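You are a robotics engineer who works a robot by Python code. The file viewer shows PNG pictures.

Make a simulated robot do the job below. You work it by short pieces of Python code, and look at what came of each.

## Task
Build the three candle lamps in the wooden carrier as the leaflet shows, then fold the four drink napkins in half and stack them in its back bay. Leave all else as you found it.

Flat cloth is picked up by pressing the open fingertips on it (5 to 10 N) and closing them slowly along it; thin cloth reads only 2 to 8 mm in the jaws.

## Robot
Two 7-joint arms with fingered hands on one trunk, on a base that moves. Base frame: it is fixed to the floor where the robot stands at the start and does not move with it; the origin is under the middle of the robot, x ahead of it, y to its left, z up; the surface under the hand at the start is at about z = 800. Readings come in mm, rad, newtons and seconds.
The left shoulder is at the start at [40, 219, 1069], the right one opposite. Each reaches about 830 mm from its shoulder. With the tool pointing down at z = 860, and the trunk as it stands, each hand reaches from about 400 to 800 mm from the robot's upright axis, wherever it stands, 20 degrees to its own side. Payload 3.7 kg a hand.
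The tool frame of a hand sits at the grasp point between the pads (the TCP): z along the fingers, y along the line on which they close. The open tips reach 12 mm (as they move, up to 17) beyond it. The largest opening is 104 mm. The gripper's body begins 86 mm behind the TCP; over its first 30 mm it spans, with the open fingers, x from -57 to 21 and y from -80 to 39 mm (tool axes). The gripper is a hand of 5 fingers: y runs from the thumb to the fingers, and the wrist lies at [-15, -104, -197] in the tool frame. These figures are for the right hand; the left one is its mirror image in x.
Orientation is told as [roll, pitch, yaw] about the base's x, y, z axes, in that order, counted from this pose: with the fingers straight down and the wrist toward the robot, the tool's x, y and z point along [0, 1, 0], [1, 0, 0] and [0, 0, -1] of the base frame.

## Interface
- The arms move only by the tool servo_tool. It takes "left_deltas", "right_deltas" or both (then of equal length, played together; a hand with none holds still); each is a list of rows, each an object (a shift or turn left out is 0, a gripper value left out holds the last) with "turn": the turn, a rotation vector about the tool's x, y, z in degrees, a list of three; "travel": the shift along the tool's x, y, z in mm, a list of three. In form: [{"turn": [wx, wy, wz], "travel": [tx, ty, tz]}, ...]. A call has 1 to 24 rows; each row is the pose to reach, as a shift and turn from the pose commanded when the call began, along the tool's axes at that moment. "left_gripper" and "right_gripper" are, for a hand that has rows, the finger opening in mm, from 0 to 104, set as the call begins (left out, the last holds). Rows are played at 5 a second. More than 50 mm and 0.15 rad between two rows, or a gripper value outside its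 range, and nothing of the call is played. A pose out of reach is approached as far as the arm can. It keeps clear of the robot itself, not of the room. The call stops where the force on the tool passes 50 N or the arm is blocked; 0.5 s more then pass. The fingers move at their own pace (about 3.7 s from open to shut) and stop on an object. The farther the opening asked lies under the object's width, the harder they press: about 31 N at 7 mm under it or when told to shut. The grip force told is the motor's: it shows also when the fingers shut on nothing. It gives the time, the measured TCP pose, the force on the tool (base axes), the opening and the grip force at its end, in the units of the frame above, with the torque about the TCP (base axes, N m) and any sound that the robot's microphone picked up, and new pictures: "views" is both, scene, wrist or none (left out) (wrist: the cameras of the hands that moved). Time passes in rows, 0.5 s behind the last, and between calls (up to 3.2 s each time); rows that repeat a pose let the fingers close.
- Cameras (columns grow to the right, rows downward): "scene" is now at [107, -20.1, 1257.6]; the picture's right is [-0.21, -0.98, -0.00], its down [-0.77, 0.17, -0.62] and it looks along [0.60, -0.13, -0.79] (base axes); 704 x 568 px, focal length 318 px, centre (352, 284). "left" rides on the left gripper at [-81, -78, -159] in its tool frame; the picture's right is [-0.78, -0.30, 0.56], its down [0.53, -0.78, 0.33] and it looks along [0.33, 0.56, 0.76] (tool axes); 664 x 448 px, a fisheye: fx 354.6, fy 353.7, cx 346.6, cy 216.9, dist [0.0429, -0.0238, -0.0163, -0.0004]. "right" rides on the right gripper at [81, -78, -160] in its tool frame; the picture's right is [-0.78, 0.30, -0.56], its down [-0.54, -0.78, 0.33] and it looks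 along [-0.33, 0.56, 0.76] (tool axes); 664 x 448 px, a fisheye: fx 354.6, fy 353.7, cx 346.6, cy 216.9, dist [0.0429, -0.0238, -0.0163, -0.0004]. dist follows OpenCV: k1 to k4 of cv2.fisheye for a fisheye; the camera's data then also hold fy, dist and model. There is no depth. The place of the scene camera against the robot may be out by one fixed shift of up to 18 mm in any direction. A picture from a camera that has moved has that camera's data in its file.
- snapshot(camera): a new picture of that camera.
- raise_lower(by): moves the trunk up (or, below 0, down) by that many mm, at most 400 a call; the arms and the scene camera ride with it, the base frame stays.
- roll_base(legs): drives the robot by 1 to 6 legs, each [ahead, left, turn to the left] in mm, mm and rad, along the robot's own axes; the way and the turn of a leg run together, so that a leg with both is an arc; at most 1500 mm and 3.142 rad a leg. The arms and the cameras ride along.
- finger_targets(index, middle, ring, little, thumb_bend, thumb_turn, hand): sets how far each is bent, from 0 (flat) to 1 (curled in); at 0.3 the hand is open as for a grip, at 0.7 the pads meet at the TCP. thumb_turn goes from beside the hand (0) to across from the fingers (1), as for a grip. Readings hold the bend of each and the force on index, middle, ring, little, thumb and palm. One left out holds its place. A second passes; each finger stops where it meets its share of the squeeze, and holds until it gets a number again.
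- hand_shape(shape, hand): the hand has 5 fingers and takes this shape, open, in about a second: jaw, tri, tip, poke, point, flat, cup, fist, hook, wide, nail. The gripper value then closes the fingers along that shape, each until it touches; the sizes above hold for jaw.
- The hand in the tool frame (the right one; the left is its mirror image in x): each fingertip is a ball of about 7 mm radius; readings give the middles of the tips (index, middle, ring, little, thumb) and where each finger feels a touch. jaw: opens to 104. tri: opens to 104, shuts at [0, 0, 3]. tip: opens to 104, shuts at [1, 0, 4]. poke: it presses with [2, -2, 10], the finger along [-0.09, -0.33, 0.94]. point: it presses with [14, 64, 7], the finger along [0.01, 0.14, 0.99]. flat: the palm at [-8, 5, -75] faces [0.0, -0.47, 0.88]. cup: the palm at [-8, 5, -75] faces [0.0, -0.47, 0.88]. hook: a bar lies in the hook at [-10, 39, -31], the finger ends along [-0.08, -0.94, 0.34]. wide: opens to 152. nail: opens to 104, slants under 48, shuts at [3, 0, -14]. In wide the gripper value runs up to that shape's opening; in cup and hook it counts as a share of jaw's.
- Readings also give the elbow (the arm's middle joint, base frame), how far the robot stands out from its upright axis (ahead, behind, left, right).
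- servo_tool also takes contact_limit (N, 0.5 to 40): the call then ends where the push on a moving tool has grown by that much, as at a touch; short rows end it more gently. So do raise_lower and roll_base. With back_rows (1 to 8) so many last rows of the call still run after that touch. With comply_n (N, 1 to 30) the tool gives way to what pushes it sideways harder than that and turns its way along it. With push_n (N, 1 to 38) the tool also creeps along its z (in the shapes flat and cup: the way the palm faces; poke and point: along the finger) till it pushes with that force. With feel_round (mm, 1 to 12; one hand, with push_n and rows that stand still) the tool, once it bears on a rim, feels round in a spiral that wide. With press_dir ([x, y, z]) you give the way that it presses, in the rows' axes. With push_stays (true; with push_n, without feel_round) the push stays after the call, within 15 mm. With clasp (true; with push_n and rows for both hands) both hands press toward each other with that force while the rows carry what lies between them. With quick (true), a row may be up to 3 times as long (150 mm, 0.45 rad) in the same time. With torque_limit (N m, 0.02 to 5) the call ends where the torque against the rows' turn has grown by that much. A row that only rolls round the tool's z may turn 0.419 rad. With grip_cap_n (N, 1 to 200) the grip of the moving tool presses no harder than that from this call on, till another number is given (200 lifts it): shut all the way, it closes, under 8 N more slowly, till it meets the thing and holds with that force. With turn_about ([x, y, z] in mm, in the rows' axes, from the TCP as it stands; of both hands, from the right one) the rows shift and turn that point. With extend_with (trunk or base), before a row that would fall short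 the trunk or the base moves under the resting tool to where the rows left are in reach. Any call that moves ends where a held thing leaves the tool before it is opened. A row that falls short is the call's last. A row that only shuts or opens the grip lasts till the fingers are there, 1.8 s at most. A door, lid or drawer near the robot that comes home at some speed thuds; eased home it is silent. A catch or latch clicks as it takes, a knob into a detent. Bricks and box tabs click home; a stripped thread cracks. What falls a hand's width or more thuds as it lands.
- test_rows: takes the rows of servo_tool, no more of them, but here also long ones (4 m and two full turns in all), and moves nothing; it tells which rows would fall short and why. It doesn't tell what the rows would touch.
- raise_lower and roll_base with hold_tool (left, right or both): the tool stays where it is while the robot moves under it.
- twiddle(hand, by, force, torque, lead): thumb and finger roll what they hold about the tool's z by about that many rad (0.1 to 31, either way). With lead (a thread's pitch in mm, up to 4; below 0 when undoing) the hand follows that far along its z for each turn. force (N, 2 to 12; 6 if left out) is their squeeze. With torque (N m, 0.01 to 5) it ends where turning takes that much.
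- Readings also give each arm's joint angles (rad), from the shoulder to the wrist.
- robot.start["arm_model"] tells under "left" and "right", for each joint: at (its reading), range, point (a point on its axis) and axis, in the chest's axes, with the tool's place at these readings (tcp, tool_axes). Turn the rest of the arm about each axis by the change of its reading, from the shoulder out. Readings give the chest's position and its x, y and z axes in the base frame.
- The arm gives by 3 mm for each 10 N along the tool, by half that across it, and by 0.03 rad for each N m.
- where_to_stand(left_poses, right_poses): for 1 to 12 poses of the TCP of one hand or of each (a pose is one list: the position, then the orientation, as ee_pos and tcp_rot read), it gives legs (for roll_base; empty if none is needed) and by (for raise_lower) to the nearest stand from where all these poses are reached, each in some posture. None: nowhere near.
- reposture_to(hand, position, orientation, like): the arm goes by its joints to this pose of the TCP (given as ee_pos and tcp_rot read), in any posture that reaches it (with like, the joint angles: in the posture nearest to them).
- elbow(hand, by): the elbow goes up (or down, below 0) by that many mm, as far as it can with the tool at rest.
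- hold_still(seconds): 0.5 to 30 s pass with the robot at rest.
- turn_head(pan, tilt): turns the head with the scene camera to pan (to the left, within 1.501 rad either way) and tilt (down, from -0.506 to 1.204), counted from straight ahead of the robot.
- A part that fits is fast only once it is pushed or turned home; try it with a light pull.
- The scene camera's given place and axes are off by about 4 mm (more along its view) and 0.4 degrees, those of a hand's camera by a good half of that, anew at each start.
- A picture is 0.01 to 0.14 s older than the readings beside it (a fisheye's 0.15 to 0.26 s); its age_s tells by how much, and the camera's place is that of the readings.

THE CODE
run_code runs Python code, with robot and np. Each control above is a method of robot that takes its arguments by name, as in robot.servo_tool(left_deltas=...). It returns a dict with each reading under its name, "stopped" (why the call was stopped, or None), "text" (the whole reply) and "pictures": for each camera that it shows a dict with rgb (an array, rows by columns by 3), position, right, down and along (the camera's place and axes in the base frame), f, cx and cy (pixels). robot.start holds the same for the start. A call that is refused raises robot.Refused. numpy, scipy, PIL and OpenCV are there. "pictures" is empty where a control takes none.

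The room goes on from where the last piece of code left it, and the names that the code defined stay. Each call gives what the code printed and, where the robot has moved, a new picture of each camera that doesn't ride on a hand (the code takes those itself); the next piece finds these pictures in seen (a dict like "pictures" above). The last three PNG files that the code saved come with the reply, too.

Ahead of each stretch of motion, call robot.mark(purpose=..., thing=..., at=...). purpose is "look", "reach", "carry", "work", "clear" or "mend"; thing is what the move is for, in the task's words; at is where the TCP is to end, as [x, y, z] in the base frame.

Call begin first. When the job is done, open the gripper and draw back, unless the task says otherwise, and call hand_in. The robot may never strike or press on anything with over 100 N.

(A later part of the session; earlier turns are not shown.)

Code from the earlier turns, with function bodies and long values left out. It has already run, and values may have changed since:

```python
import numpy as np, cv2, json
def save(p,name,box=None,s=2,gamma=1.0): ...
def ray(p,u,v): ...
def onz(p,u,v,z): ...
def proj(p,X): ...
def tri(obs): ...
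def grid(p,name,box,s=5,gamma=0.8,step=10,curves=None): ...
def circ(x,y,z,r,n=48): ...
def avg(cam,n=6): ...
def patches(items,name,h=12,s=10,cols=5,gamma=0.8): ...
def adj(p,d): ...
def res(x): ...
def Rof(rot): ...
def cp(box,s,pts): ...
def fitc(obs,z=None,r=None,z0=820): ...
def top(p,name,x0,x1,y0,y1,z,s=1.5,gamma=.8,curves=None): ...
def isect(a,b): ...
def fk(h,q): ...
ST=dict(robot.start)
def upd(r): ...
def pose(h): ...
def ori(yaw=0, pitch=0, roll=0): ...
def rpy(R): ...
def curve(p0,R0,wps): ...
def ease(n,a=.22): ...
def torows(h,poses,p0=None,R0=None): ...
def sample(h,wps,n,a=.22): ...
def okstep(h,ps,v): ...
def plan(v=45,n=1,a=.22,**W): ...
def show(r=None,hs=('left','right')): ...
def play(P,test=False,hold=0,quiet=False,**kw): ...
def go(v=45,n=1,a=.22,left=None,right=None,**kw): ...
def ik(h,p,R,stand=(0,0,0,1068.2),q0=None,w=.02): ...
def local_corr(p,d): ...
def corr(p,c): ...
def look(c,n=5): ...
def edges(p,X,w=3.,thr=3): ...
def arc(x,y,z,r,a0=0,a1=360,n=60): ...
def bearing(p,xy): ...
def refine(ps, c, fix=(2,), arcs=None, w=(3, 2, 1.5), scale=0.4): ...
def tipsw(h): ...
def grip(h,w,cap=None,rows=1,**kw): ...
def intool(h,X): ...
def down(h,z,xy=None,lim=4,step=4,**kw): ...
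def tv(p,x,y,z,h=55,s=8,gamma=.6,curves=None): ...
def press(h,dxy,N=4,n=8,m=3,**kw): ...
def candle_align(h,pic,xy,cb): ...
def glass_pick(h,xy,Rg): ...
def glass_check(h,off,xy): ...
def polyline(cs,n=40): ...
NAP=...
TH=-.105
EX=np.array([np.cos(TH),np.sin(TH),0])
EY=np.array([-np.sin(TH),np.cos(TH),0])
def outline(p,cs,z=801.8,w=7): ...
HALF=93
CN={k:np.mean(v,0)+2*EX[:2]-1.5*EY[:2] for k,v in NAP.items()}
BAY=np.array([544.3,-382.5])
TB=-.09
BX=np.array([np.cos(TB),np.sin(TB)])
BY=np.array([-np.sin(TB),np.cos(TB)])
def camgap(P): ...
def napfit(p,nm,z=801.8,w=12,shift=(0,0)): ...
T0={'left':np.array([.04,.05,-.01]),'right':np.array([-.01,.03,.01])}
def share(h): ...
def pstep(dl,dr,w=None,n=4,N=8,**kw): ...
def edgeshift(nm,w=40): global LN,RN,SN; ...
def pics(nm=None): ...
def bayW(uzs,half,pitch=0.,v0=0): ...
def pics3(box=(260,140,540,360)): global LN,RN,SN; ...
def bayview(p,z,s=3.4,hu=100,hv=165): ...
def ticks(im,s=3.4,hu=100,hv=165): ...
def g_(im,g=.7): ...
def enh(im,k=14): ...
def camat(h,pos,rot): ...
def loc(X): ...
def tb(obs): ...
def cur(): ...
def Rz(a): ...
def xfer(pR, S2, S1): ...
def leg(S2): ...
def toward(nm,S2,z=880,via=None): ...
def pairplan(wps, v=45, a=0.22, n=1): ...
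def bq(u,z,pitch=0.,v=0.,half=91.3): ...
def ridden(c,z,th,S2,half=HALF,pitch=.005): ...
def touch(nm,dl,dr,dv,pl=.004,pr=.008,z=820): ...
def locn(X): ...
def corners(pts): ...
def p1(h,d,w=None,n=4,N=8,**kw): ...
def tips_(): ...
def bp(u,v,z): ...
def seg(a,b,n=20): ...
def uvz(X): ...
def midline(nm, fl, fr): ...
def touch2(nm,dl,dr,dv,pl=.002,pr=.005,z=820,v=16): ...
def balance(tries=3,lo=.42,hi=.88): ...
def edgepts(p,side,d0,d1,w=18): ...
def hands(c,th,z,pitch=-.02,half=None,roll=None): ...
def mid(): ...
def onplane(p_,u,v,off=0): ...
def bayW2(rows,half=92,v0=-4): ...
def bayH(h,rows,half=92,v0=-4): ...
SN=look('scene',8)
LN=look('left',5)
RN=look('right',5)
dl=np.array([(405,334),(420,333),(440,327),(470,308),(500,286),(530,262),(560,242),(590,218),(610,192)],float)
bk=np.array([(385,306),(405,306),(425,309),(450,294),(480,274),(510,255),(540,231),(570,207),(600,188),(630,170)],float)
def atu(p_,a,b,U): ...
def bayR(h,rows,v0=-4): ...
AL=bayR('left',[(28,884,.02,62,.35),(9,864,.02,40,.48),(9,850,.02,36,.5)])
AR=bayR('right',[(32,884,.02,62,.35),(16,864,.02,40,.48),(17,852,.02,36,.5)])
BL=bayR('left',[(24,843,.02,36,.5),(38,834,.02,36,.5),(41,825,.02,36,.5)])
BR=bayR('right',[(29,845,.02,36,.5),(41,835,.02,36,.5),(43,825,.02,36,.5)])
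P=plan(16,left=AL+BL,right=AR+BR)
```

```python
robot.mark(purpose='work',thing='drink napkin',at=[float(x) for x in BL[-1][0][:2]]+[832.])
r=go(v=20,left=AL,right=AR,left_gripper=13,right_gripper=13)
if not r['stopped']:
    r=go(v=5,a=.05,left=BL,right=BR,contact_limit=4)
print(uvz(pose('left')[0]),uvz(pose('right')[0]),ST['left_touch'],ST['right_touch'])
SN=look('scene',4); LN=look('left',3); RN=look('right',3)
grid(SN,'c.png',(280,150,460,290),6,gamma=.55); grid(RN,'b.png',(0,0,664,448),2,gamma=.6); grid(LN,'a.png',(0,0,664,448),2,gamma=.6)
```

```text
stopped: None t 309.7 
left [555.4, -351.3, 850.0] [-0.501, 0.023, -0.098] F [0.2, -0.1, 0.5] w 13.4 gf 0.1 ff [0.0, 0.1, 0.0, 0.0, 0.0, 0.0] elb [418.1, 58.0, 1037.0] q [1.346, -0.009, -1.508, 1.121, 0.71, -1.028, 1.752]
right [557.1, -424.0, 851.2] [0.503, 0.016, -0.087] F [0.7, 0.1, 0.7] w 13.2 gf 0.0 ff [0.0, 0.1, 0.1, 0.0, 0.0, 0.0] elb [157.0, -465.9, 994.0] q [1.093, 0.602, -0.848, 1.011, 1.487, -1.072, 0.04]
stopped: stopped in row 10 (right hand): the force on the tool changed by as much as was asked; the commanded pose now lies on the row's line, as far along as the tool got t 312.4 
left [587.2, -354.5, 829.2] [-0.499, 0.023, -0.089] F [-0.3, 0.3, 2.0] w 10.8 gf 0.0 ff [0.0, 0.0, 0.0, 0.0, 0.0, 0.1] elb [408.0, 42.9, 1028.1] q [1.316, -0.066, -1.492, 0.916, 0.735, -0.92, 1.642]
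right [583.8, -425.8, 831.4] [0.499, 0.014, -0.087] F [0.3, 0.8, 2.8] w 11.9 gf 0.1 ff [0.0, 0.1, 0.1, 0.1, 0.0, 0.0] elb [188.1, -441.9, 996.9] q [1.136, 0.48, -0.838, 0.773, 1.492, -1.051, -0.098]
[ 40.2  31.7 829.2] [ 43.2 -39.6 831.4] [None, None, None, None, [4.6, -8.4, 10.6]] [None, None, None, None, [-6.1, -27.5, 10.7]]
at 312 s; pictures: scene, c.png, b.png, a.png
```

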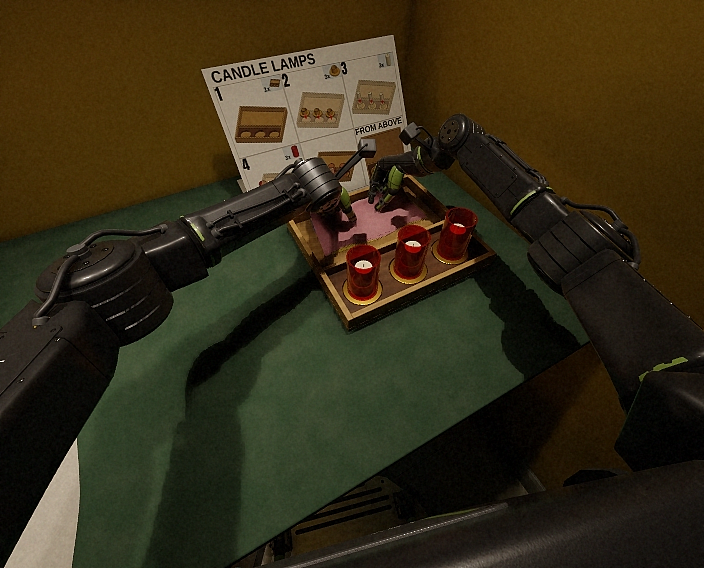

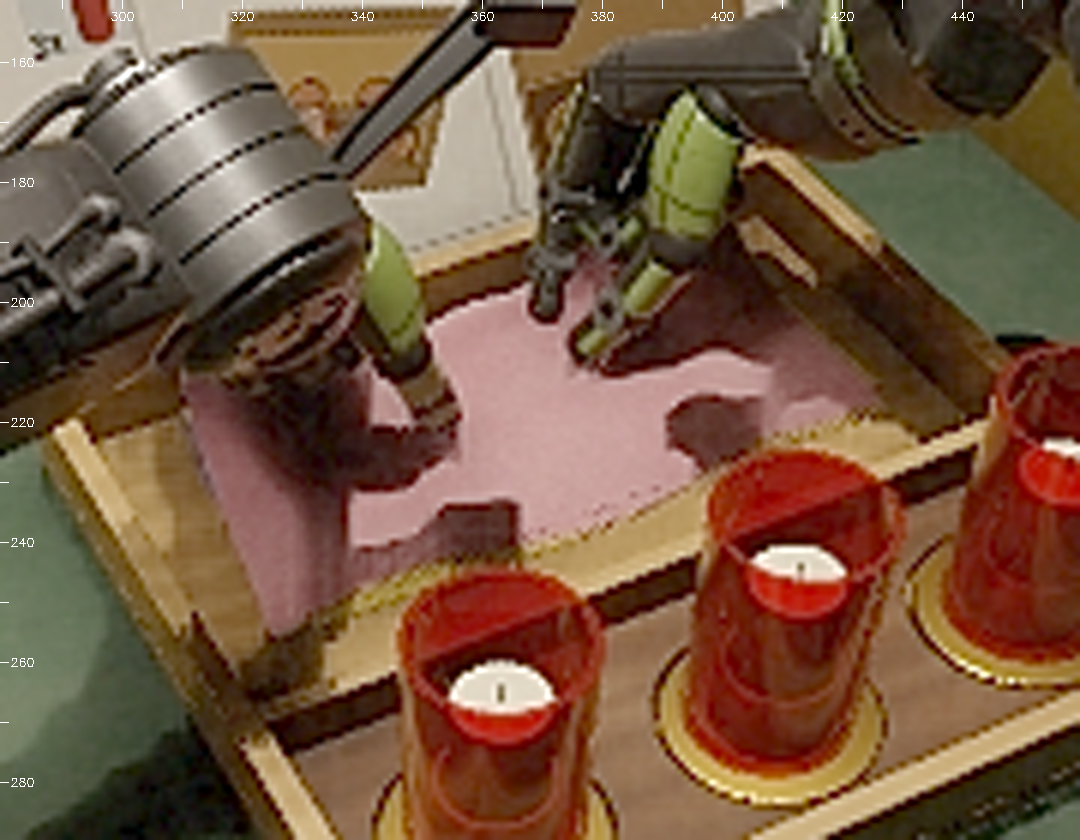

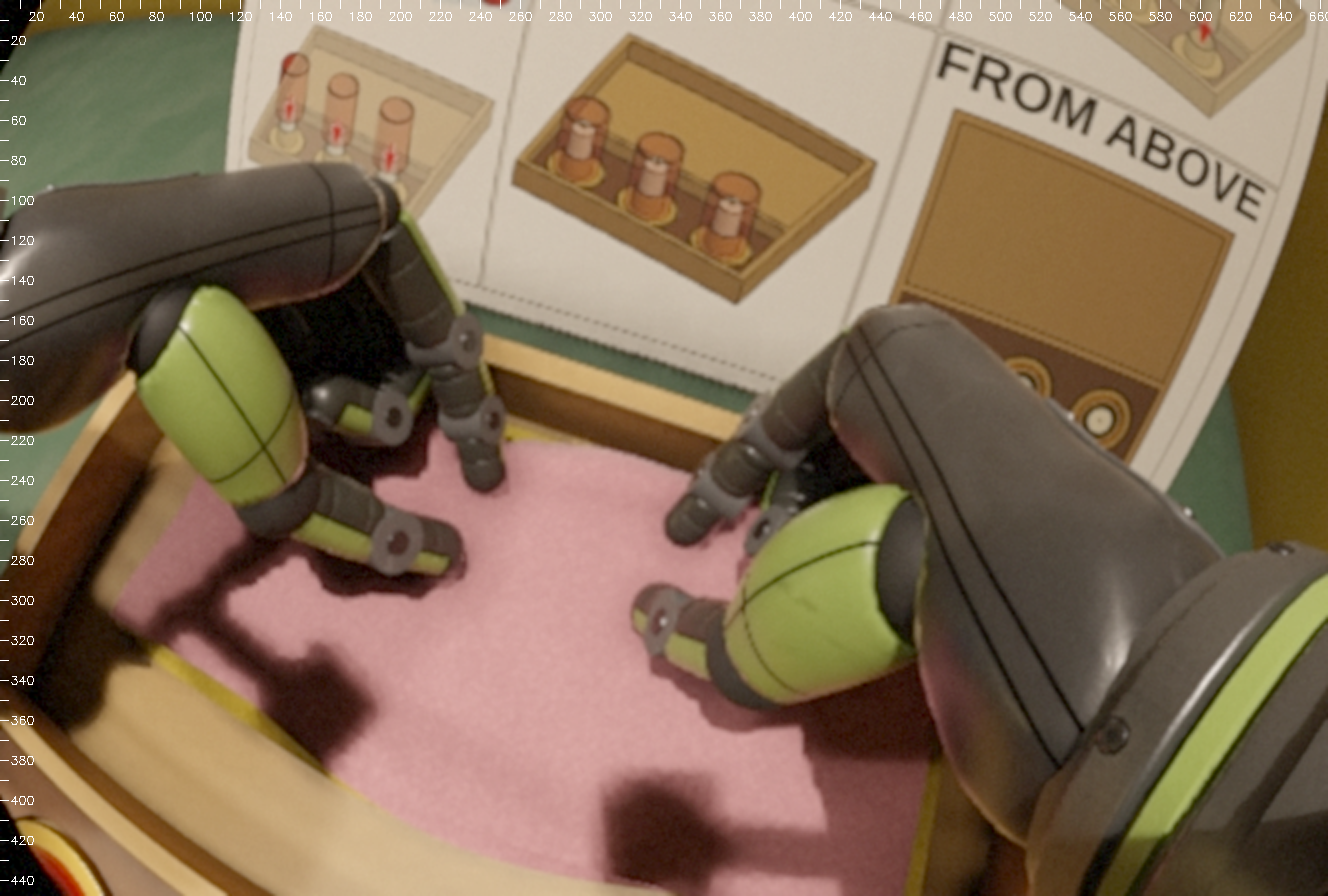

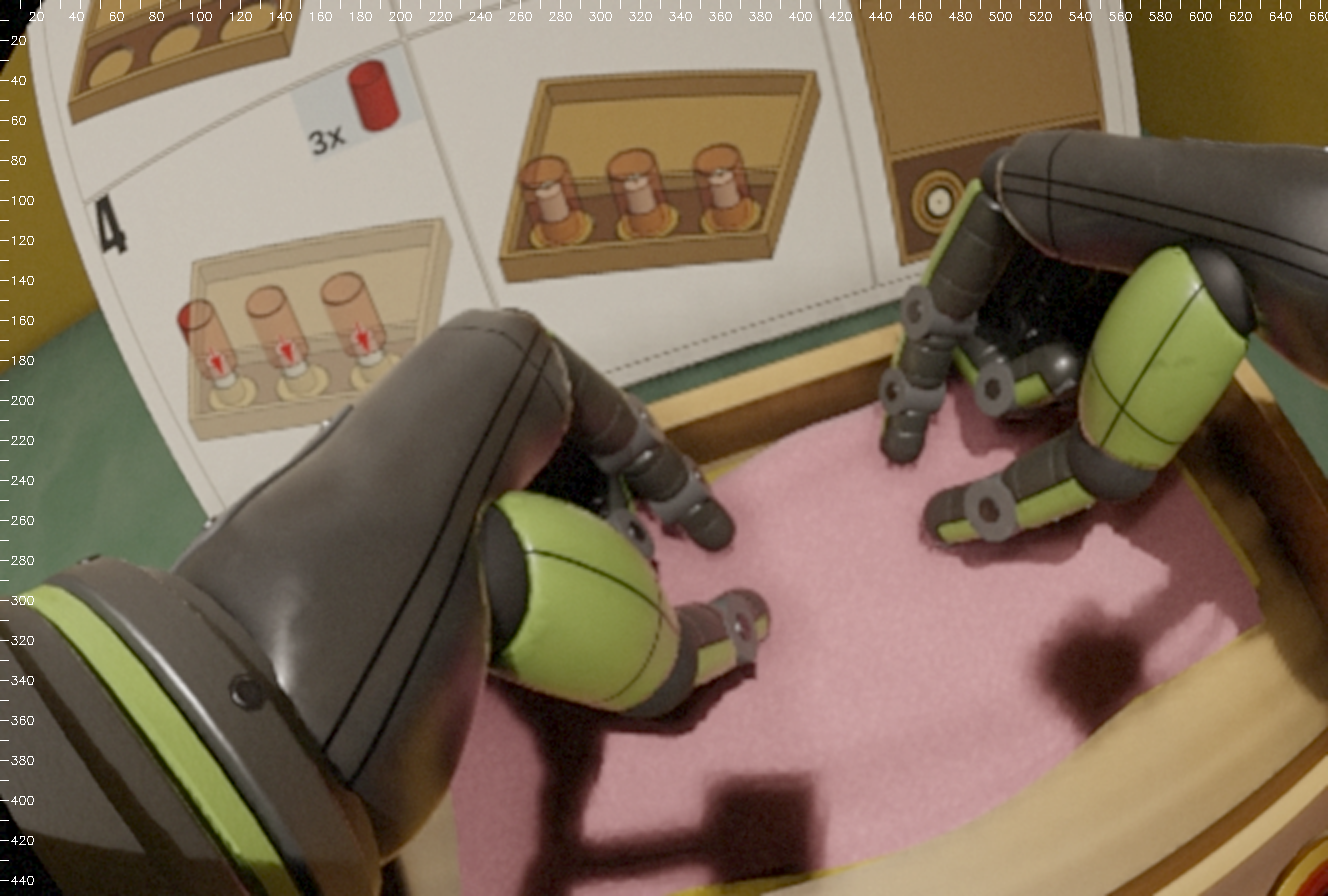

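```python
for h in('left','right'): print(h,[j['range'] for j in robot.start['arm_model'][h]['joints']] if 'joints' in robot.start['arm_model'][h] else robot.start['arm_model'][h].keys())
for S in[(-65,110,.15),(-90,100,.2),(-90,100,.3),(-100,140,.15),(-110,120,.2),(-70,200,.05)]:
    print(S)
    for z in(815,880,972):
        H=hands(CN['white'],TH,z,0,93)
        print('  ',z,ik('right',*H['right'],(*S,1110),np.array([1.0,.3,-1.3,2.0,.45,-1.55,1.5])),'|',ik('left',*H['left'],(*S,1110),np.array([1.25,1.08,-1.6,2.2,.65,-1.1,1.4])))
```

```text
left dict_keys(['at', 'range', 'point', 'axis', 'slides', 'tcp', 'tool_axes'])
right dict_keys(['at', 'range', 'point', 'axis', 'slides', 'tcp', 'tool_axes'])
(-65, 110, 0.15)
   815 {'err': 0.0, 'q': array([ 0.95,  0.08, -1.37,  1.9 ,  0.31, -1.87,  1.76]), 'elbow': array([268., -68., 930.]), 'wrist': array([ 217.,  211., 1006.])} | {'err': 0.0, 'q': array([ 1.29,  1.28, -1.6 ,  2.02,  1.1 , -0.71,  0.72]), 'elbow': array([   4.,  644., 1078.]), 'wrist': array([ 247.,  496., 1006.])}
   880 {'err': 0.0, 'q': array([ 1.16,  0.07, -1.35,  1.95,  0.54, -1.96,  1.85]), 'elbow': array([299., -58., 988.]), 'wrist': array([ 217.,  211., 1071.])} | {'err': 0.0, 'q': array([ 1.37,  1.31, -1.48,  2.07,  1.26, -0.87,  0.65]), 'elbow': array([  -4.,  646., 1092.]), 'wrist': array([ 247.,  496., 1071.])}
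   972 {'err': 0.0, 'q': array([ 1.5 ,  0.07, -1.33,  1.94,  0.9 , -1.96,  1.97]), 'elbow': array([ 323.,  -53., 1093.]), 'wrist': array([ 217.,  211., 1163.])} | {'err': 0.0, 'q': array([ 1.5 ,  1.3 , -1.3 ,  2.06,  1.46, -1.12,  0.6 ]), 'elbow': array([   1.,  646., 1108.]), 'wrist': array([ 247.,  496., 1163.])}
(-90, 100, 0.2)
   815 {'err': 0.0, 'q': array([ 0.97,  0.12, -1.33,  1.84,  0.33, -1.83,  1.75]), 'elbow': array([258., -71., 936.]), 'wrist': array([ 217.,  211., 1006.])} | {'err': 0.0, 'q': array([ 1.29,  1.14, -1.56,  1.87,  1.19, -0.72,  0.6 ]), 'elbow': array([  -8.,  627., 1068.]), 'wrist': array([ 247.,  496., 1006.])}
   880 {'err': 0.0, 'q': array([ 1.09,  0.09, -1.25,  1.89,  0.45, -1.96,  1.74]), 'elbow': array([275., -58., 970.]), 'wrist': array([ 217.,  211., 1071.])} | {'err': 0.0, 'q': array([ 1.36,  1.17, -1.44,  1.92,  1.31, -0.89,  0.56]), 'elbow': array([ -14.,  630., 1083.]), 'wrist': array([ 247.,  496., 1071.])}
   972 {'err': 0.0, 'q': array([ 1.46,  0.1 , -1.29,  1.89,  0.85, -1.96,  1.89]), 'elbow': array([ 307.,  -56., 1082.]), 'wrist': array([ 217.,  211., 1163.])} | {'err': 0.0, 'q': array([ 1.48,  1.16, -1.29,  1.91,  1.46, -1.12,  0.53]), 'elbow': array([  -7.,  630., 1103.]), 'wrist': array([ 247.,  496., 1163.])}
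(-90, 100, 0.3)
   815 {'err': 0.0, 'q': array([ 0.95,  0.21, -1.3 ,  1.92,  0.32, -1.88,  1.79]), 'elbow': array([276., -67., 933.]), 'wrist': array([ 217.,  211., 1006.])} | {'err': 0.0, 'q': array([ 1.28,  0.99, -1.53,  1.78,  1.22, -0.76,  0.54]), 'elbow': array([ -15.,  619., 1057.]), 'wrist': array([ 247.,  496., 1006.])}
   880 {'err': 0.0, 'q': array([ 1.17,  0.21, -1.32,  1.97,  0.56, -1.96,  1.89]), 'elbow': array([307., -57., 994.]), 'wrist': array([ 217.,  211., 1071.])} | {'err': 0.0, 'q': array([ 1.36,  1.01, -1.42,  1.83,  1.32, -0.92,  0.51]), 'elbow': array([ -18.,  622., 1074.]), 'wrist': array([ 247.,  496., 1071.])}
   972 {'err': 0.0, 'q': array([ 1.51,  0.22, -1.34,  1.96,  0.92, -1.96,  1.99]), 'elbow': array([ 329.,  -52., 1098.]), 'wrist': array([ 217.,  211., 1163.])} | {'err': 0.0, 'q': array([ 1.48,  0.99, -1.28,  1.82,  1.45, -1.14,  0.49]), 'elbow': array([ -10.,  622., 1098.]), 'wrist': array([ 247.,  496., 1163.])}
(-100, 140, 0.15)
   815 {'err': 0.0, 'q': array([ 0.97,  0.2 , -1.33,  1.91,  0.35, -1.79,  1.7 ]), 'elbow': array([240., -73., 937.]), 'wrist': array([ 217.,  211., 1006.])} | {'err': 0.0, 'q': array([ 1.3 ,  1.13, -1.59,  1.94,  1.06, -0.75,  0.8 ]), 'elbow': array([  13.,  661., 1069.]), 'wrist': array([ 247.,  496., 1006.])}
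   880 {'err': 0.0, 'q': array([ 1.08,  0.16, -1.24,  1.96,  0.47, -1.92,  1.68]), 'elbow': array([258., -61., 968.]), 'wrist': array([ 217.,  211., 1071.])} | {'err': 0.0, 'q': array([ 1.38,  1.16, -1.48,  1.99,  1.2 , -0.91,  0.73]), 'elbow': array([   7.,  665., 1085.]), 'wrist': array([ 247.,  496., 1071.])}
   972 {'err': 0.0, 'q': array([ 1.41,  0.17, -1.24,  1.95,  0.82, -1.96,  1.81]), 'elbow': array([ 288.,  -57., 1068.]), 'wrist': array([ 217.,  211., 1163.])} | {'err': 0.0, 'q': array([ 1.51,  1.15, -1.32,  1.98,  1.39, -1.14,  0.68]), 'elbow': array([  13.,  664., 1106.]), 'wrist': array([ 247.,  496., 1163.])}
(-110, 120, 0.2)
   815 {'err': 0.0, 'q': array([ 0.98,  0.19, -1.31,  1.86,  0.35, -1.79,  1.71]), 'elbow': array([242., -74., 940.]), 'wrist': array([ 217.,  211., 1006.])} | {'err': 0.0, 'q': array([ 1.3 ,  1.06, -1.56,  1.83,  1.16, -0.75,  0.66]), 'elbow': array([  -3.,  638., 1064.]), 'wrist': array([ 247.,  496., 1006.])}
   880 {'err': 0.0, 'q': array([ 1.09,  0.16, -1.23,  1.91,  0.47, -1.92,  1.69]), 'elbow': array([258., -61., 971.]), 'wrist': array([ 217.,  211., 1071.])} | {'err': 0.0, 'q': array([ 1.37,  1.09, -1.45,  1.88,  1.27, -0.91,  0.61]), 'elbow': array([  -7.,  642., 1080.]), 'wrist': array([ 247.,  496., 1071.])}
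   972 {'err': 0.0, 'q': array([ 1.41,  0.17, -1.24,  1.9 ,  0.8 , -1.96,  1.8 ]), 'elbow': array([ 288.,  -57., 1067.]), 'wrist': array([ 217.,  211., 1163.])} | {'err': 0.0, 'q': array([ 1.49,  1.07, -1.3 ,  1.87,  1.42, -1.14,  0.58]), 'elbow': array([  -1.,  641., 1102.]), 'wrist': array([ 247.,  496., 1163.])}
(-70, 200, 0.05)
   815 {'err': 0.0, 'q': array([ 0.94,  0.28, -1.35,  2.08,  0.35, -1.81,  1.68]), 'elbow': array([239., -72., 931.]), 'wrist': array([ 217.,  211., 1006.])} | {'err': 0.0, 'q': array([ 1.27,  1.22, -1.62,  2.2 ,  0.79, -0.86,  1.14]), 'elbow': array([  68.,  719., 1071.]), 'wrist': array([ 247.,  496., 1006.])}
   880 {'err': 0.0, 'q': array([ 1.05,  0.24, -1.25,  2.14,  0.49, -1.95,  1.68]), 'elbow': array([260., -58., 961.]), 'wrist': array([ 217.,  211., 1071.])} | {'err': 0.0, 'q': array([ 1.38,  1.25, -1.51,  2.26,  1.01, -0.99,  1.05]), 'elbow': array([  62.,  723., 1089.]), 'wrist': array([ 247.,  496., 1071.])}
   972 {'err': 0.0, 'q': array([ 1.42,  0.24, -1.25,  2.13,  0.89, -1.96,  1.84]), 'elbow': array([ 295.,  -56., 1072.]), 'wrist': array([ 217.,  211., 1163.])} | {'err': 0.0, 'q': array([ 1.55,  1.24, -1.34,  2.25,  1.3 , -1.2 ,  0.96]), 'elbow': array([  67.,  722., 1112.]), 'wrist': array([ 247.,  496., 1163.])}
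at 312 s; pictures: none, as the robot has not moved
```

```python
SW=np.array([-105,110,.2]); e=ridden(CN['white'],880,TH,SW); print(np.round(e,2))
P=pairplan([bq(41,862,.02,-4,49),bq(36,912,.02,25,74),bq(24,932,0,100,93),bq(10,930,0,210,93),(548,-90,905,-.42,0,HALF),e],v=42)
print(camgap(P)); t=play(P,test=True)
for h in P: print(h,np.round([p for p,R in P[h]]).tolist())
print(leg(SW))
if 'every row' in t['text'] and camgap(P).min()>70:
    robot.mark(purpose='reach',thing='drink napkin',at=[float(x) for x in hands(CN['white'],TH,880,0,93)['left'][0]])
    r=play(P,left_gripper=38,right_gripper=38)
    SN=look('scene',6); grid(SN,'c.png',(280,160,460,280),7,gamma=.6)
```

```text
[520.85 -36.28 880.    -0.66   0.    93.  ]
[83. 84. 87. 91. 89. 84. 84. 84. 84. 84. 84. 84. 84. 84. 84. 84. 84. 84.]
18 rows: every row is in reach
left fingertips at the last pose, as now bent (base frame): [[585.0, 28.0, 875.0], [584.0, 53.0, 924.0], [592.0, 69.0, 929.0], [599.0, 80.0, 934.0], [564.0, 46.0, 876.0]]
right fingertips at the last pose, as now bent (base frame): [[476.0, -117.0, 876.0], [452.0, -121.0, 924.0], [439.0, -133.0, 931.0], [430.0, -142.0, 934.0], [455.0, -100.0, 877.0]]
left [[588.0, -350.0, 840.0], [589.0, -343.0, 857.0], [589.0, -329.0, 879.0], [589.0, -299.0, 905.0], [588.0, -265.0, 919.0], [587.0, -225.0, 929.0], [585.0, -189.0, 932.0], [584.0, -158.0, 932.0], [583.0, -125.0, 931.0], [582.0, -95.0, 930.0], [581.0, -68.0, 929.0], [583.0, -44.0, 923.0], [585.0, -23.0, 914.0], [586.0, -5.0, 905.0], [584.0, 12.0, 897.0], [582.0, 24.0, 889.0], [580.0, 32.0, 884.0], [578.0, 37.0, 880.0]]
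right [[583.0, -430.0, 842.0], [581.0, -437.0, 859.0], [579.0, -443.0, 881.0], [577.0, -438.0, 906.0], [574.0, -426.0, 920.0], [571.0, -403.0, 929.0], [569.0, -375.0, 932.0], [568.0, -343.0, 932.0], [567.0, -311.0, 931.0], [566.0, -280.0, 930.0], [562.0, -253.0, 929.0], [548.0, -227.0, 923.0], [528.0, -201.0, 914.0], [510.0, -174.0, 905.0], [494.0, -151.0, 897.0], [481.0, -132.0, 889.0], [470.0, -119.0, 884.0], [464.0, -110.0, 880.0]]
[-138.39810728991833, 103.10457623139013, 0.554]
stopped: None t 317.2 
left [575.9, 38.0, 879.4] [-0.178, 0.002, -0.651] F [0.1, 0.0, 0.3] w 37.4 gf 0.0 ff [0.0, 0.0, 0.0, 0.0, 0.0, 0.0] elb [375.0, 394.1, 1082.2] q [1.401, 1.126, -1.468, 1.894, 1.299, -0.902, 0.593]
right [465.5, -109.0, 879.8] [0.175, 0.009, -0.661] F [0.1, 0.3, 0.4] w 40.7 gf 0.0 ff [0.1, 0.0, 0.0, 0.1, 0.0, 0.0] elb [258.0, -358.1, 1016.0] q [1.272, 0.157, -1.386, 1.871, 0.648, -1.84, 1.861]
at 317 s; pictures: scene, c.png
```

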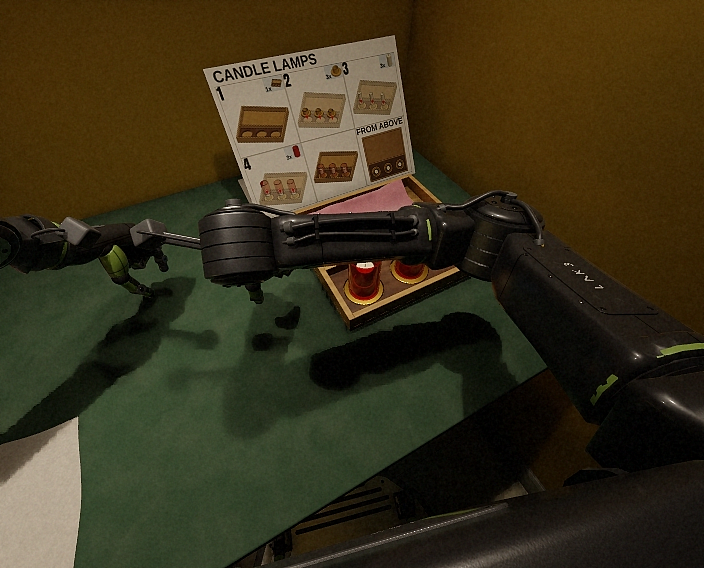

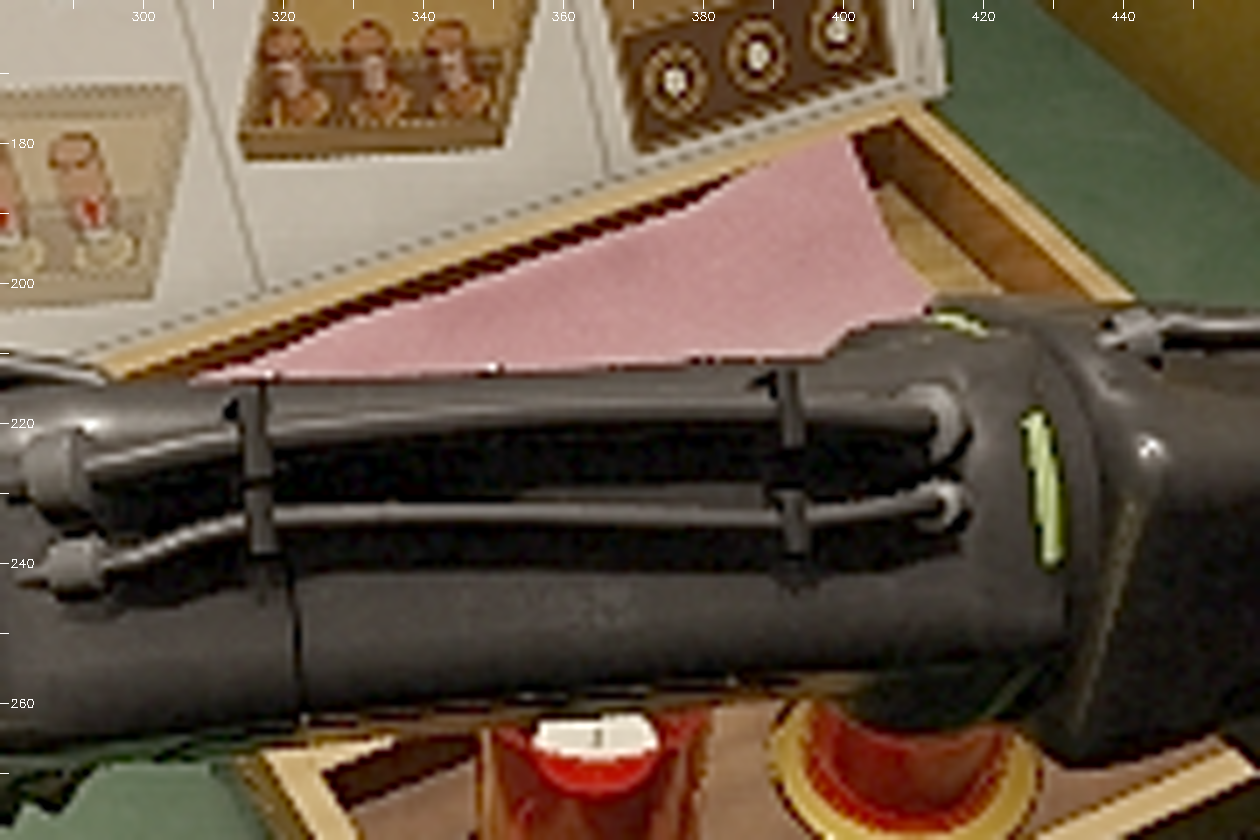

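```python
r=upd(robot.roll_base(legs=[leg(SW)])); show(r); print(cur(),mid())
LN=look('left',4); RN=look('right',4); SN=look('scene',4)
fl,fr=napfit(LN,'white',w=14),napfit(RN,'white',w=14); print(fl,fr,napfit(SN,'white',w=10),sep='\n')
pics('white')
```

```text
stopped: None t 319.6 
left [343.2, 433.9, 879.2] [-0.178, 0.0, -0.101] F [0.3, 0.0, 0.4] w 37.4 gf 0.1 ff [0.0, 0.1, 0.1, 0.0, 0.0, 0.0] elb [-15.0, 632.0, 1082.0] q [1.4, 1.126, -1.468, 1.892, 1.299, -0.901, 0.592]
right [325.3, 250.5, 880.0] [0.174, 0.009, -0.11] F [-0.1, 0.3, 0.5] w 40.7 gf 0.0 ff [0.0, 0.1, 0.1, 0.0, 0.0, 0.1] elb [279.9, -70.0, 1015.9] q [1.272, 0.155, -1.386, 1.871, 0.648, -1.841, 1.861]
[-104.6  104.1    0.2] (array([334.25, 342.2 , 879.6 ]), np.float64(-0.0972927187363297), np.float64(92.1357286832855))
{'far': (5.4, 59, -2), 'near': (2.4, 30, -4), 'right': (4.8, 37, 45), 'left': (8.1, 26, -11)}
{'far': (2.4, 60, 0), 'near': (2.7, 37, 18), 'right': (6.0, 36, -11), 'left': (6.7, 32, 46)}
{'far': (2.8, 16, 27), 'near': (2.9, 59, 3), 'right': (1.0, 48, -16), 'left': (1.1, 39, 15)}
at 320 s; pictures: scene, a.png, b.png
```

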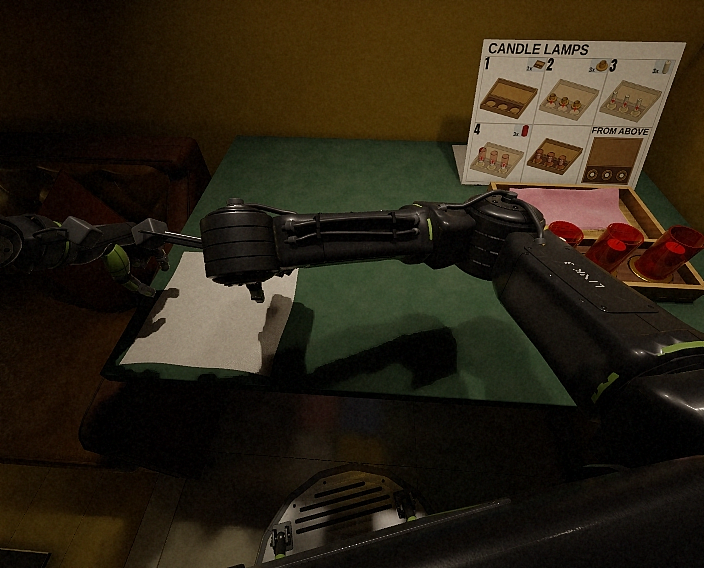

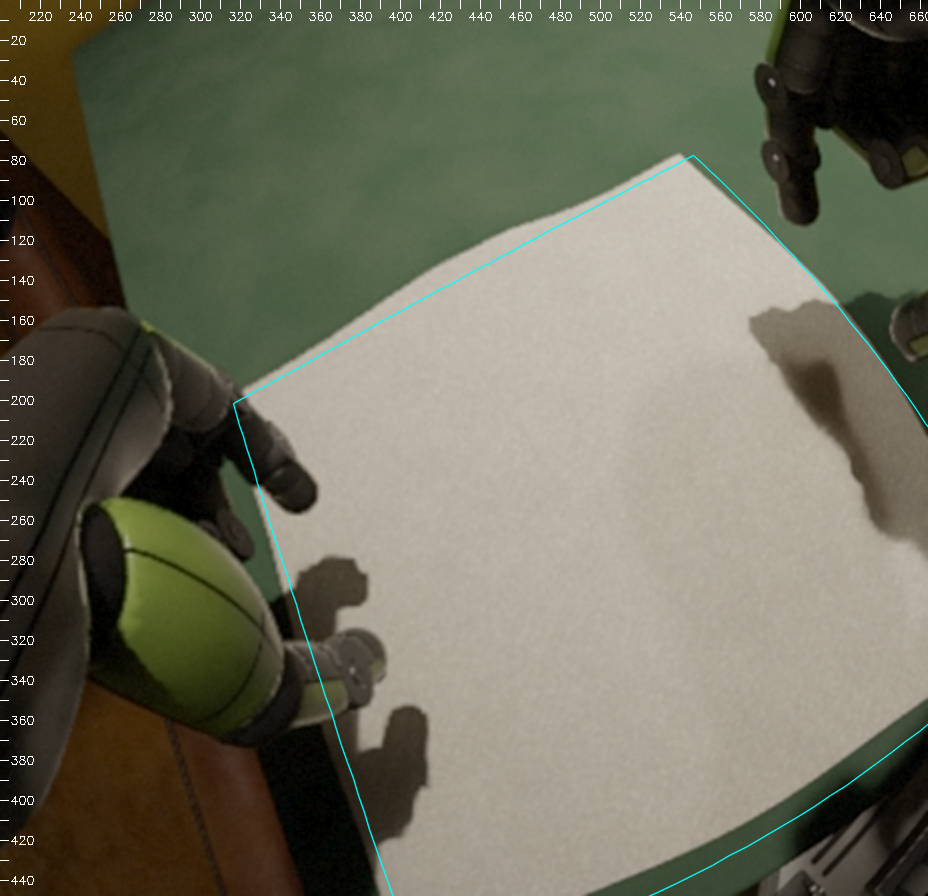

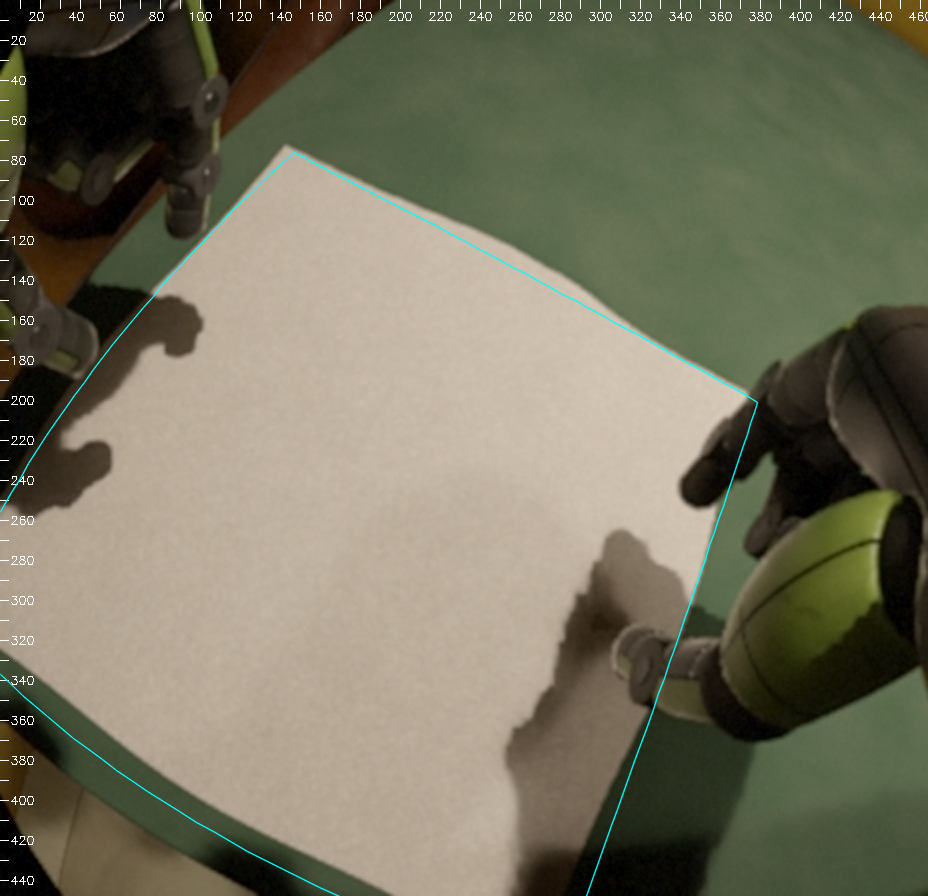

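```python
ml=midline('white',fl,fr); print(ml); c0=np.r_[np.mean(NAP['white'],0),802]
def touch2(nm,dl,dr,dv,pl=.002,pr=.005,z=820,v=16,w=48):
    c=CN[nm]+dv*EY[:2]; HL=hands(c+dl*EX[:2],TH,z,pl,HALF+2)['left']; HR=hands(c+dr*EX[:2],TH,z,pr,HALF+2)['right']
    robot.mark(purpose='reach',thing='drink napkin',at=[float(HL[0][0]),float(HL[0][1]),815.])
    r=go(v=v,left=[HL],right=[HR],left_gripper=w,right_gripper=w)
    for h in T0: T0[h]=np.array(ST[h+'_wrist_torque'])
    return pstep(0,0,n=6,N=9)
r=touch2('white',ml[0]+.5,ml[1]+.5,ml[2]-1,pl=.009,pr=.002)
tips_()
```

```text
(np.float64(4.125989215475245), np.float64(2.5429893434310484), np.float64(3.311713871880486), (np.float64(-131.3831782923201), np.float64(122.20660603608118)))
stopped: None t 321.0 
left [351.2, 438.2, 819.2] [-0.181, 0.007, -0.103] F [0.3, 0.2, 0.3] w 45.8 gf 0.0 ff [0.1, 0.0, 0.0, 0.0, 0.0, 0.1] elb [-7.0, 627.0, 1061.1] q [1.288, 1.086, -1.51, 1.808, 1.223, -0.773, 0.576]
right [330.3, 250.1, 819.1] [0.182, 0.0, -0.101] F [-0.3, 0.3, 0.4] w 48.4 gf 0.2 ff [0.0, 0.0, 0.0, 0.1, 0.0, 0.0] elb [274.9, -80.0, 1000.0] q [1.225, 0.183, -1.531, 1.829, 0.565, -1.693, 1.925]
t 322.6 None
  left [351.5, 437.5, 815.0] [-0.178, -0.002, -0.1] F [0.1, 1.7, 8.7] T [0.03, 0.05, -0.01] w 47.5 share [ 0.51 -0.1 ] tips [0.5, 30.1, 4.0] [-0.1, -31.6, 3.3] 1.5 1.0
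  right [329.8, 251.2, 815.1] [0.185, -0.003, -0.103] F [-0.3, -1.6, 9.9] T [-0.12, 0.07, -0.03] w 46.0 share [ 0.61 -0.1 ] tips [-0.4, 31.2, 4.0] [0.1, -32.0, 3.1] 0.1 5.0
left 0 37.5 94.5 9.0 | left 4 -24.2 93.7 9.7 | right 0 36.5 -92.6 9.2 | right 4 -26.7 -92.4 10.0 |
at 323 s; pictures: scene
```

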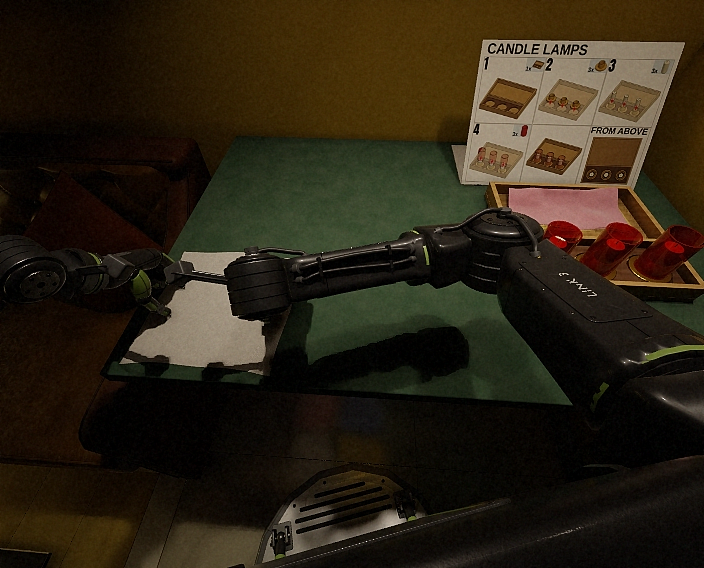

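```python
robot.mark(purpose='work',thing='drink napkin',at=[351.,437.,814.])
r=pstep(0,0,w=0,n=10,N=8.5)
tips_(); SN=look('scene',5); LN=look('left',3); RN=look('right',3); pics('white')
print('near S',edgepts(SN,3,20,20,7)); print('near L',edgepts(LN,3,20,20,25)); print('far L',edgepts(LN,1,-15,-15,25)); print('far R',edgepts(RN,1,-15,-15,25))
```

```text
t 326.8 None
  left [351.2, 435.8, 813.9] [-0.183, 0.0, -0.101] F [-0.6, -1.9, 9.3] T [-0.01, 0.11, -0.01] w 7.3 share [ 0.75 -0.4 ] tips [-3.8, 3.1, 1.6] [-2.2, -10.5, 1.8] 0.1 0.3
  right [329.7, 252.0, 813.6] [0.189, -0.003, -0.101] F [0.3, 0.7, 7.9] T [-0.02, 0.02, -0.03] w 11.2 share [0.8 0.2] tips [3.5, 7.7, 2.1] [1.7, -7.6, 0.8] 0.0 0.1
left 0 10.4 88.8 11.0 | left 4 -3.2 90.3 10.5 | right 0 12.8 -88.4 10.2 | right 4 -2.5 -90.4 11.1 | 
near S [[-114, -99], [-99, -98], [-84, -96], [-69, -96], [-54, -96], [-39, -97], [-24, -98], [-9, -99], [5, -99], [20, -99], [35, -99], [50, -99], [66, -98], [81, -99], [96, -101], [111, -102]]
near L [[-24, -97], [-9, -98], [5, -99], [20, -99], [35, -98], [50, -98]]
far L [[-115, 112], [-100, 112], [-85, 112], [-70, 113], [-55, 114], [-40, 116], [-25, 119], [-10, 119], [5, 120], [20, 119], [35, 117], [50, 115], [65, 113], [80, 111], [95, 110], [109, 109]]
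far R [[-114, 107], [-100, 109], [-85, 110], [-70, 110], [-55, 112], [-40, 114], [-25, 116], [-10, 117], [5, 118], [20, 117], [34, 114], [49, 113], [64, 111], [79, 109], [93, 108], [108, 107]]
at 327 s; pictures: scene, a.png, b.png
```

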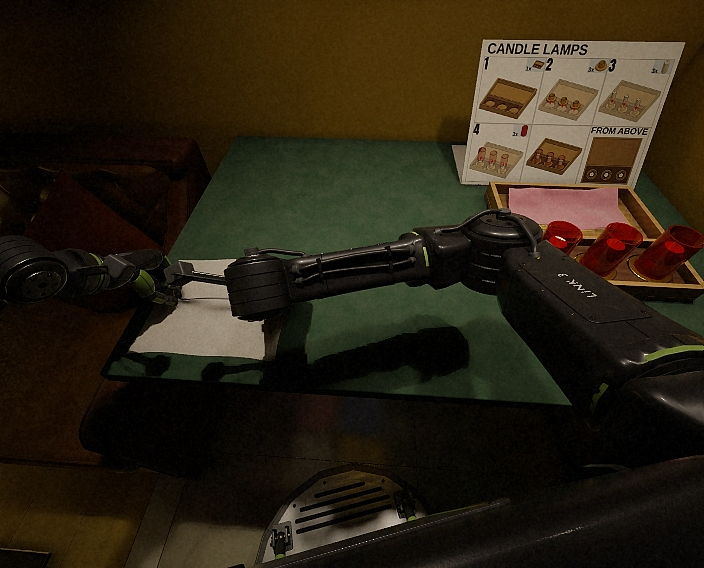

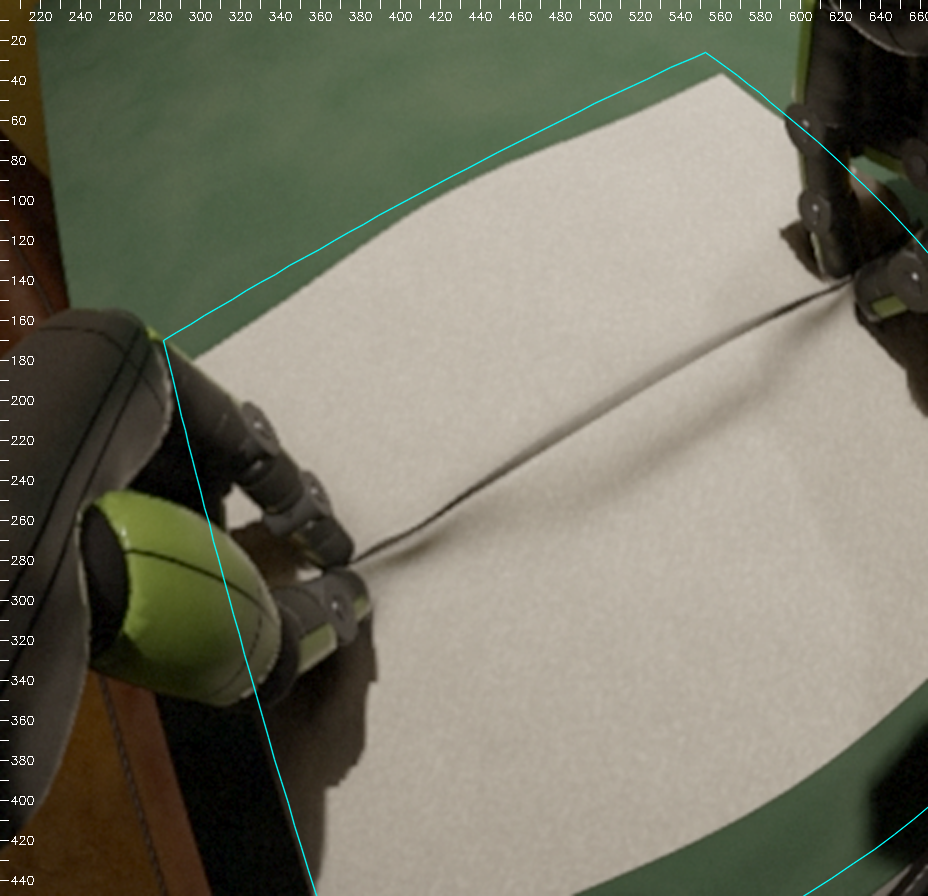

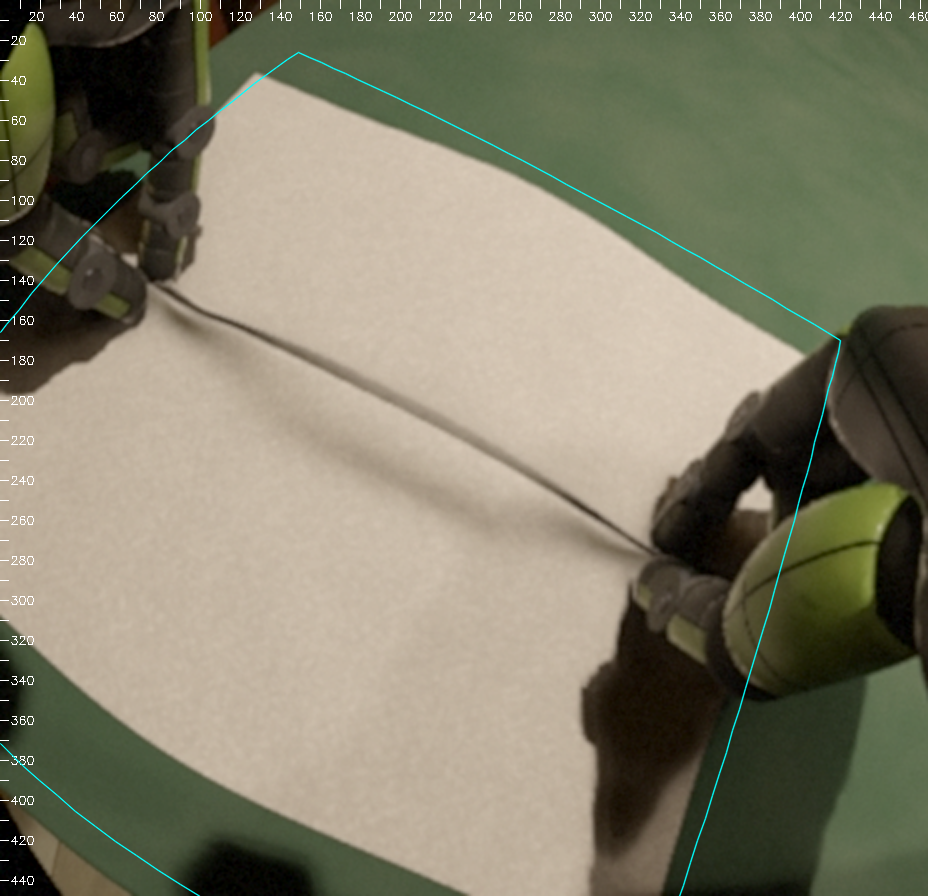

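```python
pl,Rl=pose('left'); pr,Rr=pose('right')
robot.mark(purpose='carry',thing='drink napkin',at=[float(pl[0]),float(pl[1]),845.])
dz=[1.5,3,4.5,6.5,10,16,24,32]
r=play({'left':[(pl+[0,0,d],Rl) for d in dz],'right':[(pr+[0,0,d],Rr) for d in dz]})
tips_(); LN=look('left',3); RN=look('right',3); pics()
```

```text
stopped: None t 329.0 
left [350.8, 436.9, 841.4] [-0.181, 0.005, -0.101] F [0.3, 0.2, 0.2] w 5.3 gf 6.6 ff [0.1, 0.0, 0.0, 0.0, 0.0, 0.0] elb [-8.0, 628.1, 1067.0] q [1.318, 1.096, -1.478, 1.833, 1.253, -0.827, 0.574]
right [330.1, 251.9, 840.9] [0.183, 0.0, -0.101] F [-0.4, 0.0, -0.2] w 5.7 gf 6.7 ff [0.0, 0.1, 0.1, 0.0, 0.1, 0.0] elb [277.2, -76.0, 1007.2] q [1.246, 0.175, -1.484, 1.845, 0.595, -1.737, 1.901]
left 0 10.8 91.7 36.9 | left 4 -2.1 93.7 38.0 | right 0 12.5 -89.6 36.6 | right 4 -2.9 -92.1 36.9 |
at 330 s; pictures: scene, a.png, b.png
```

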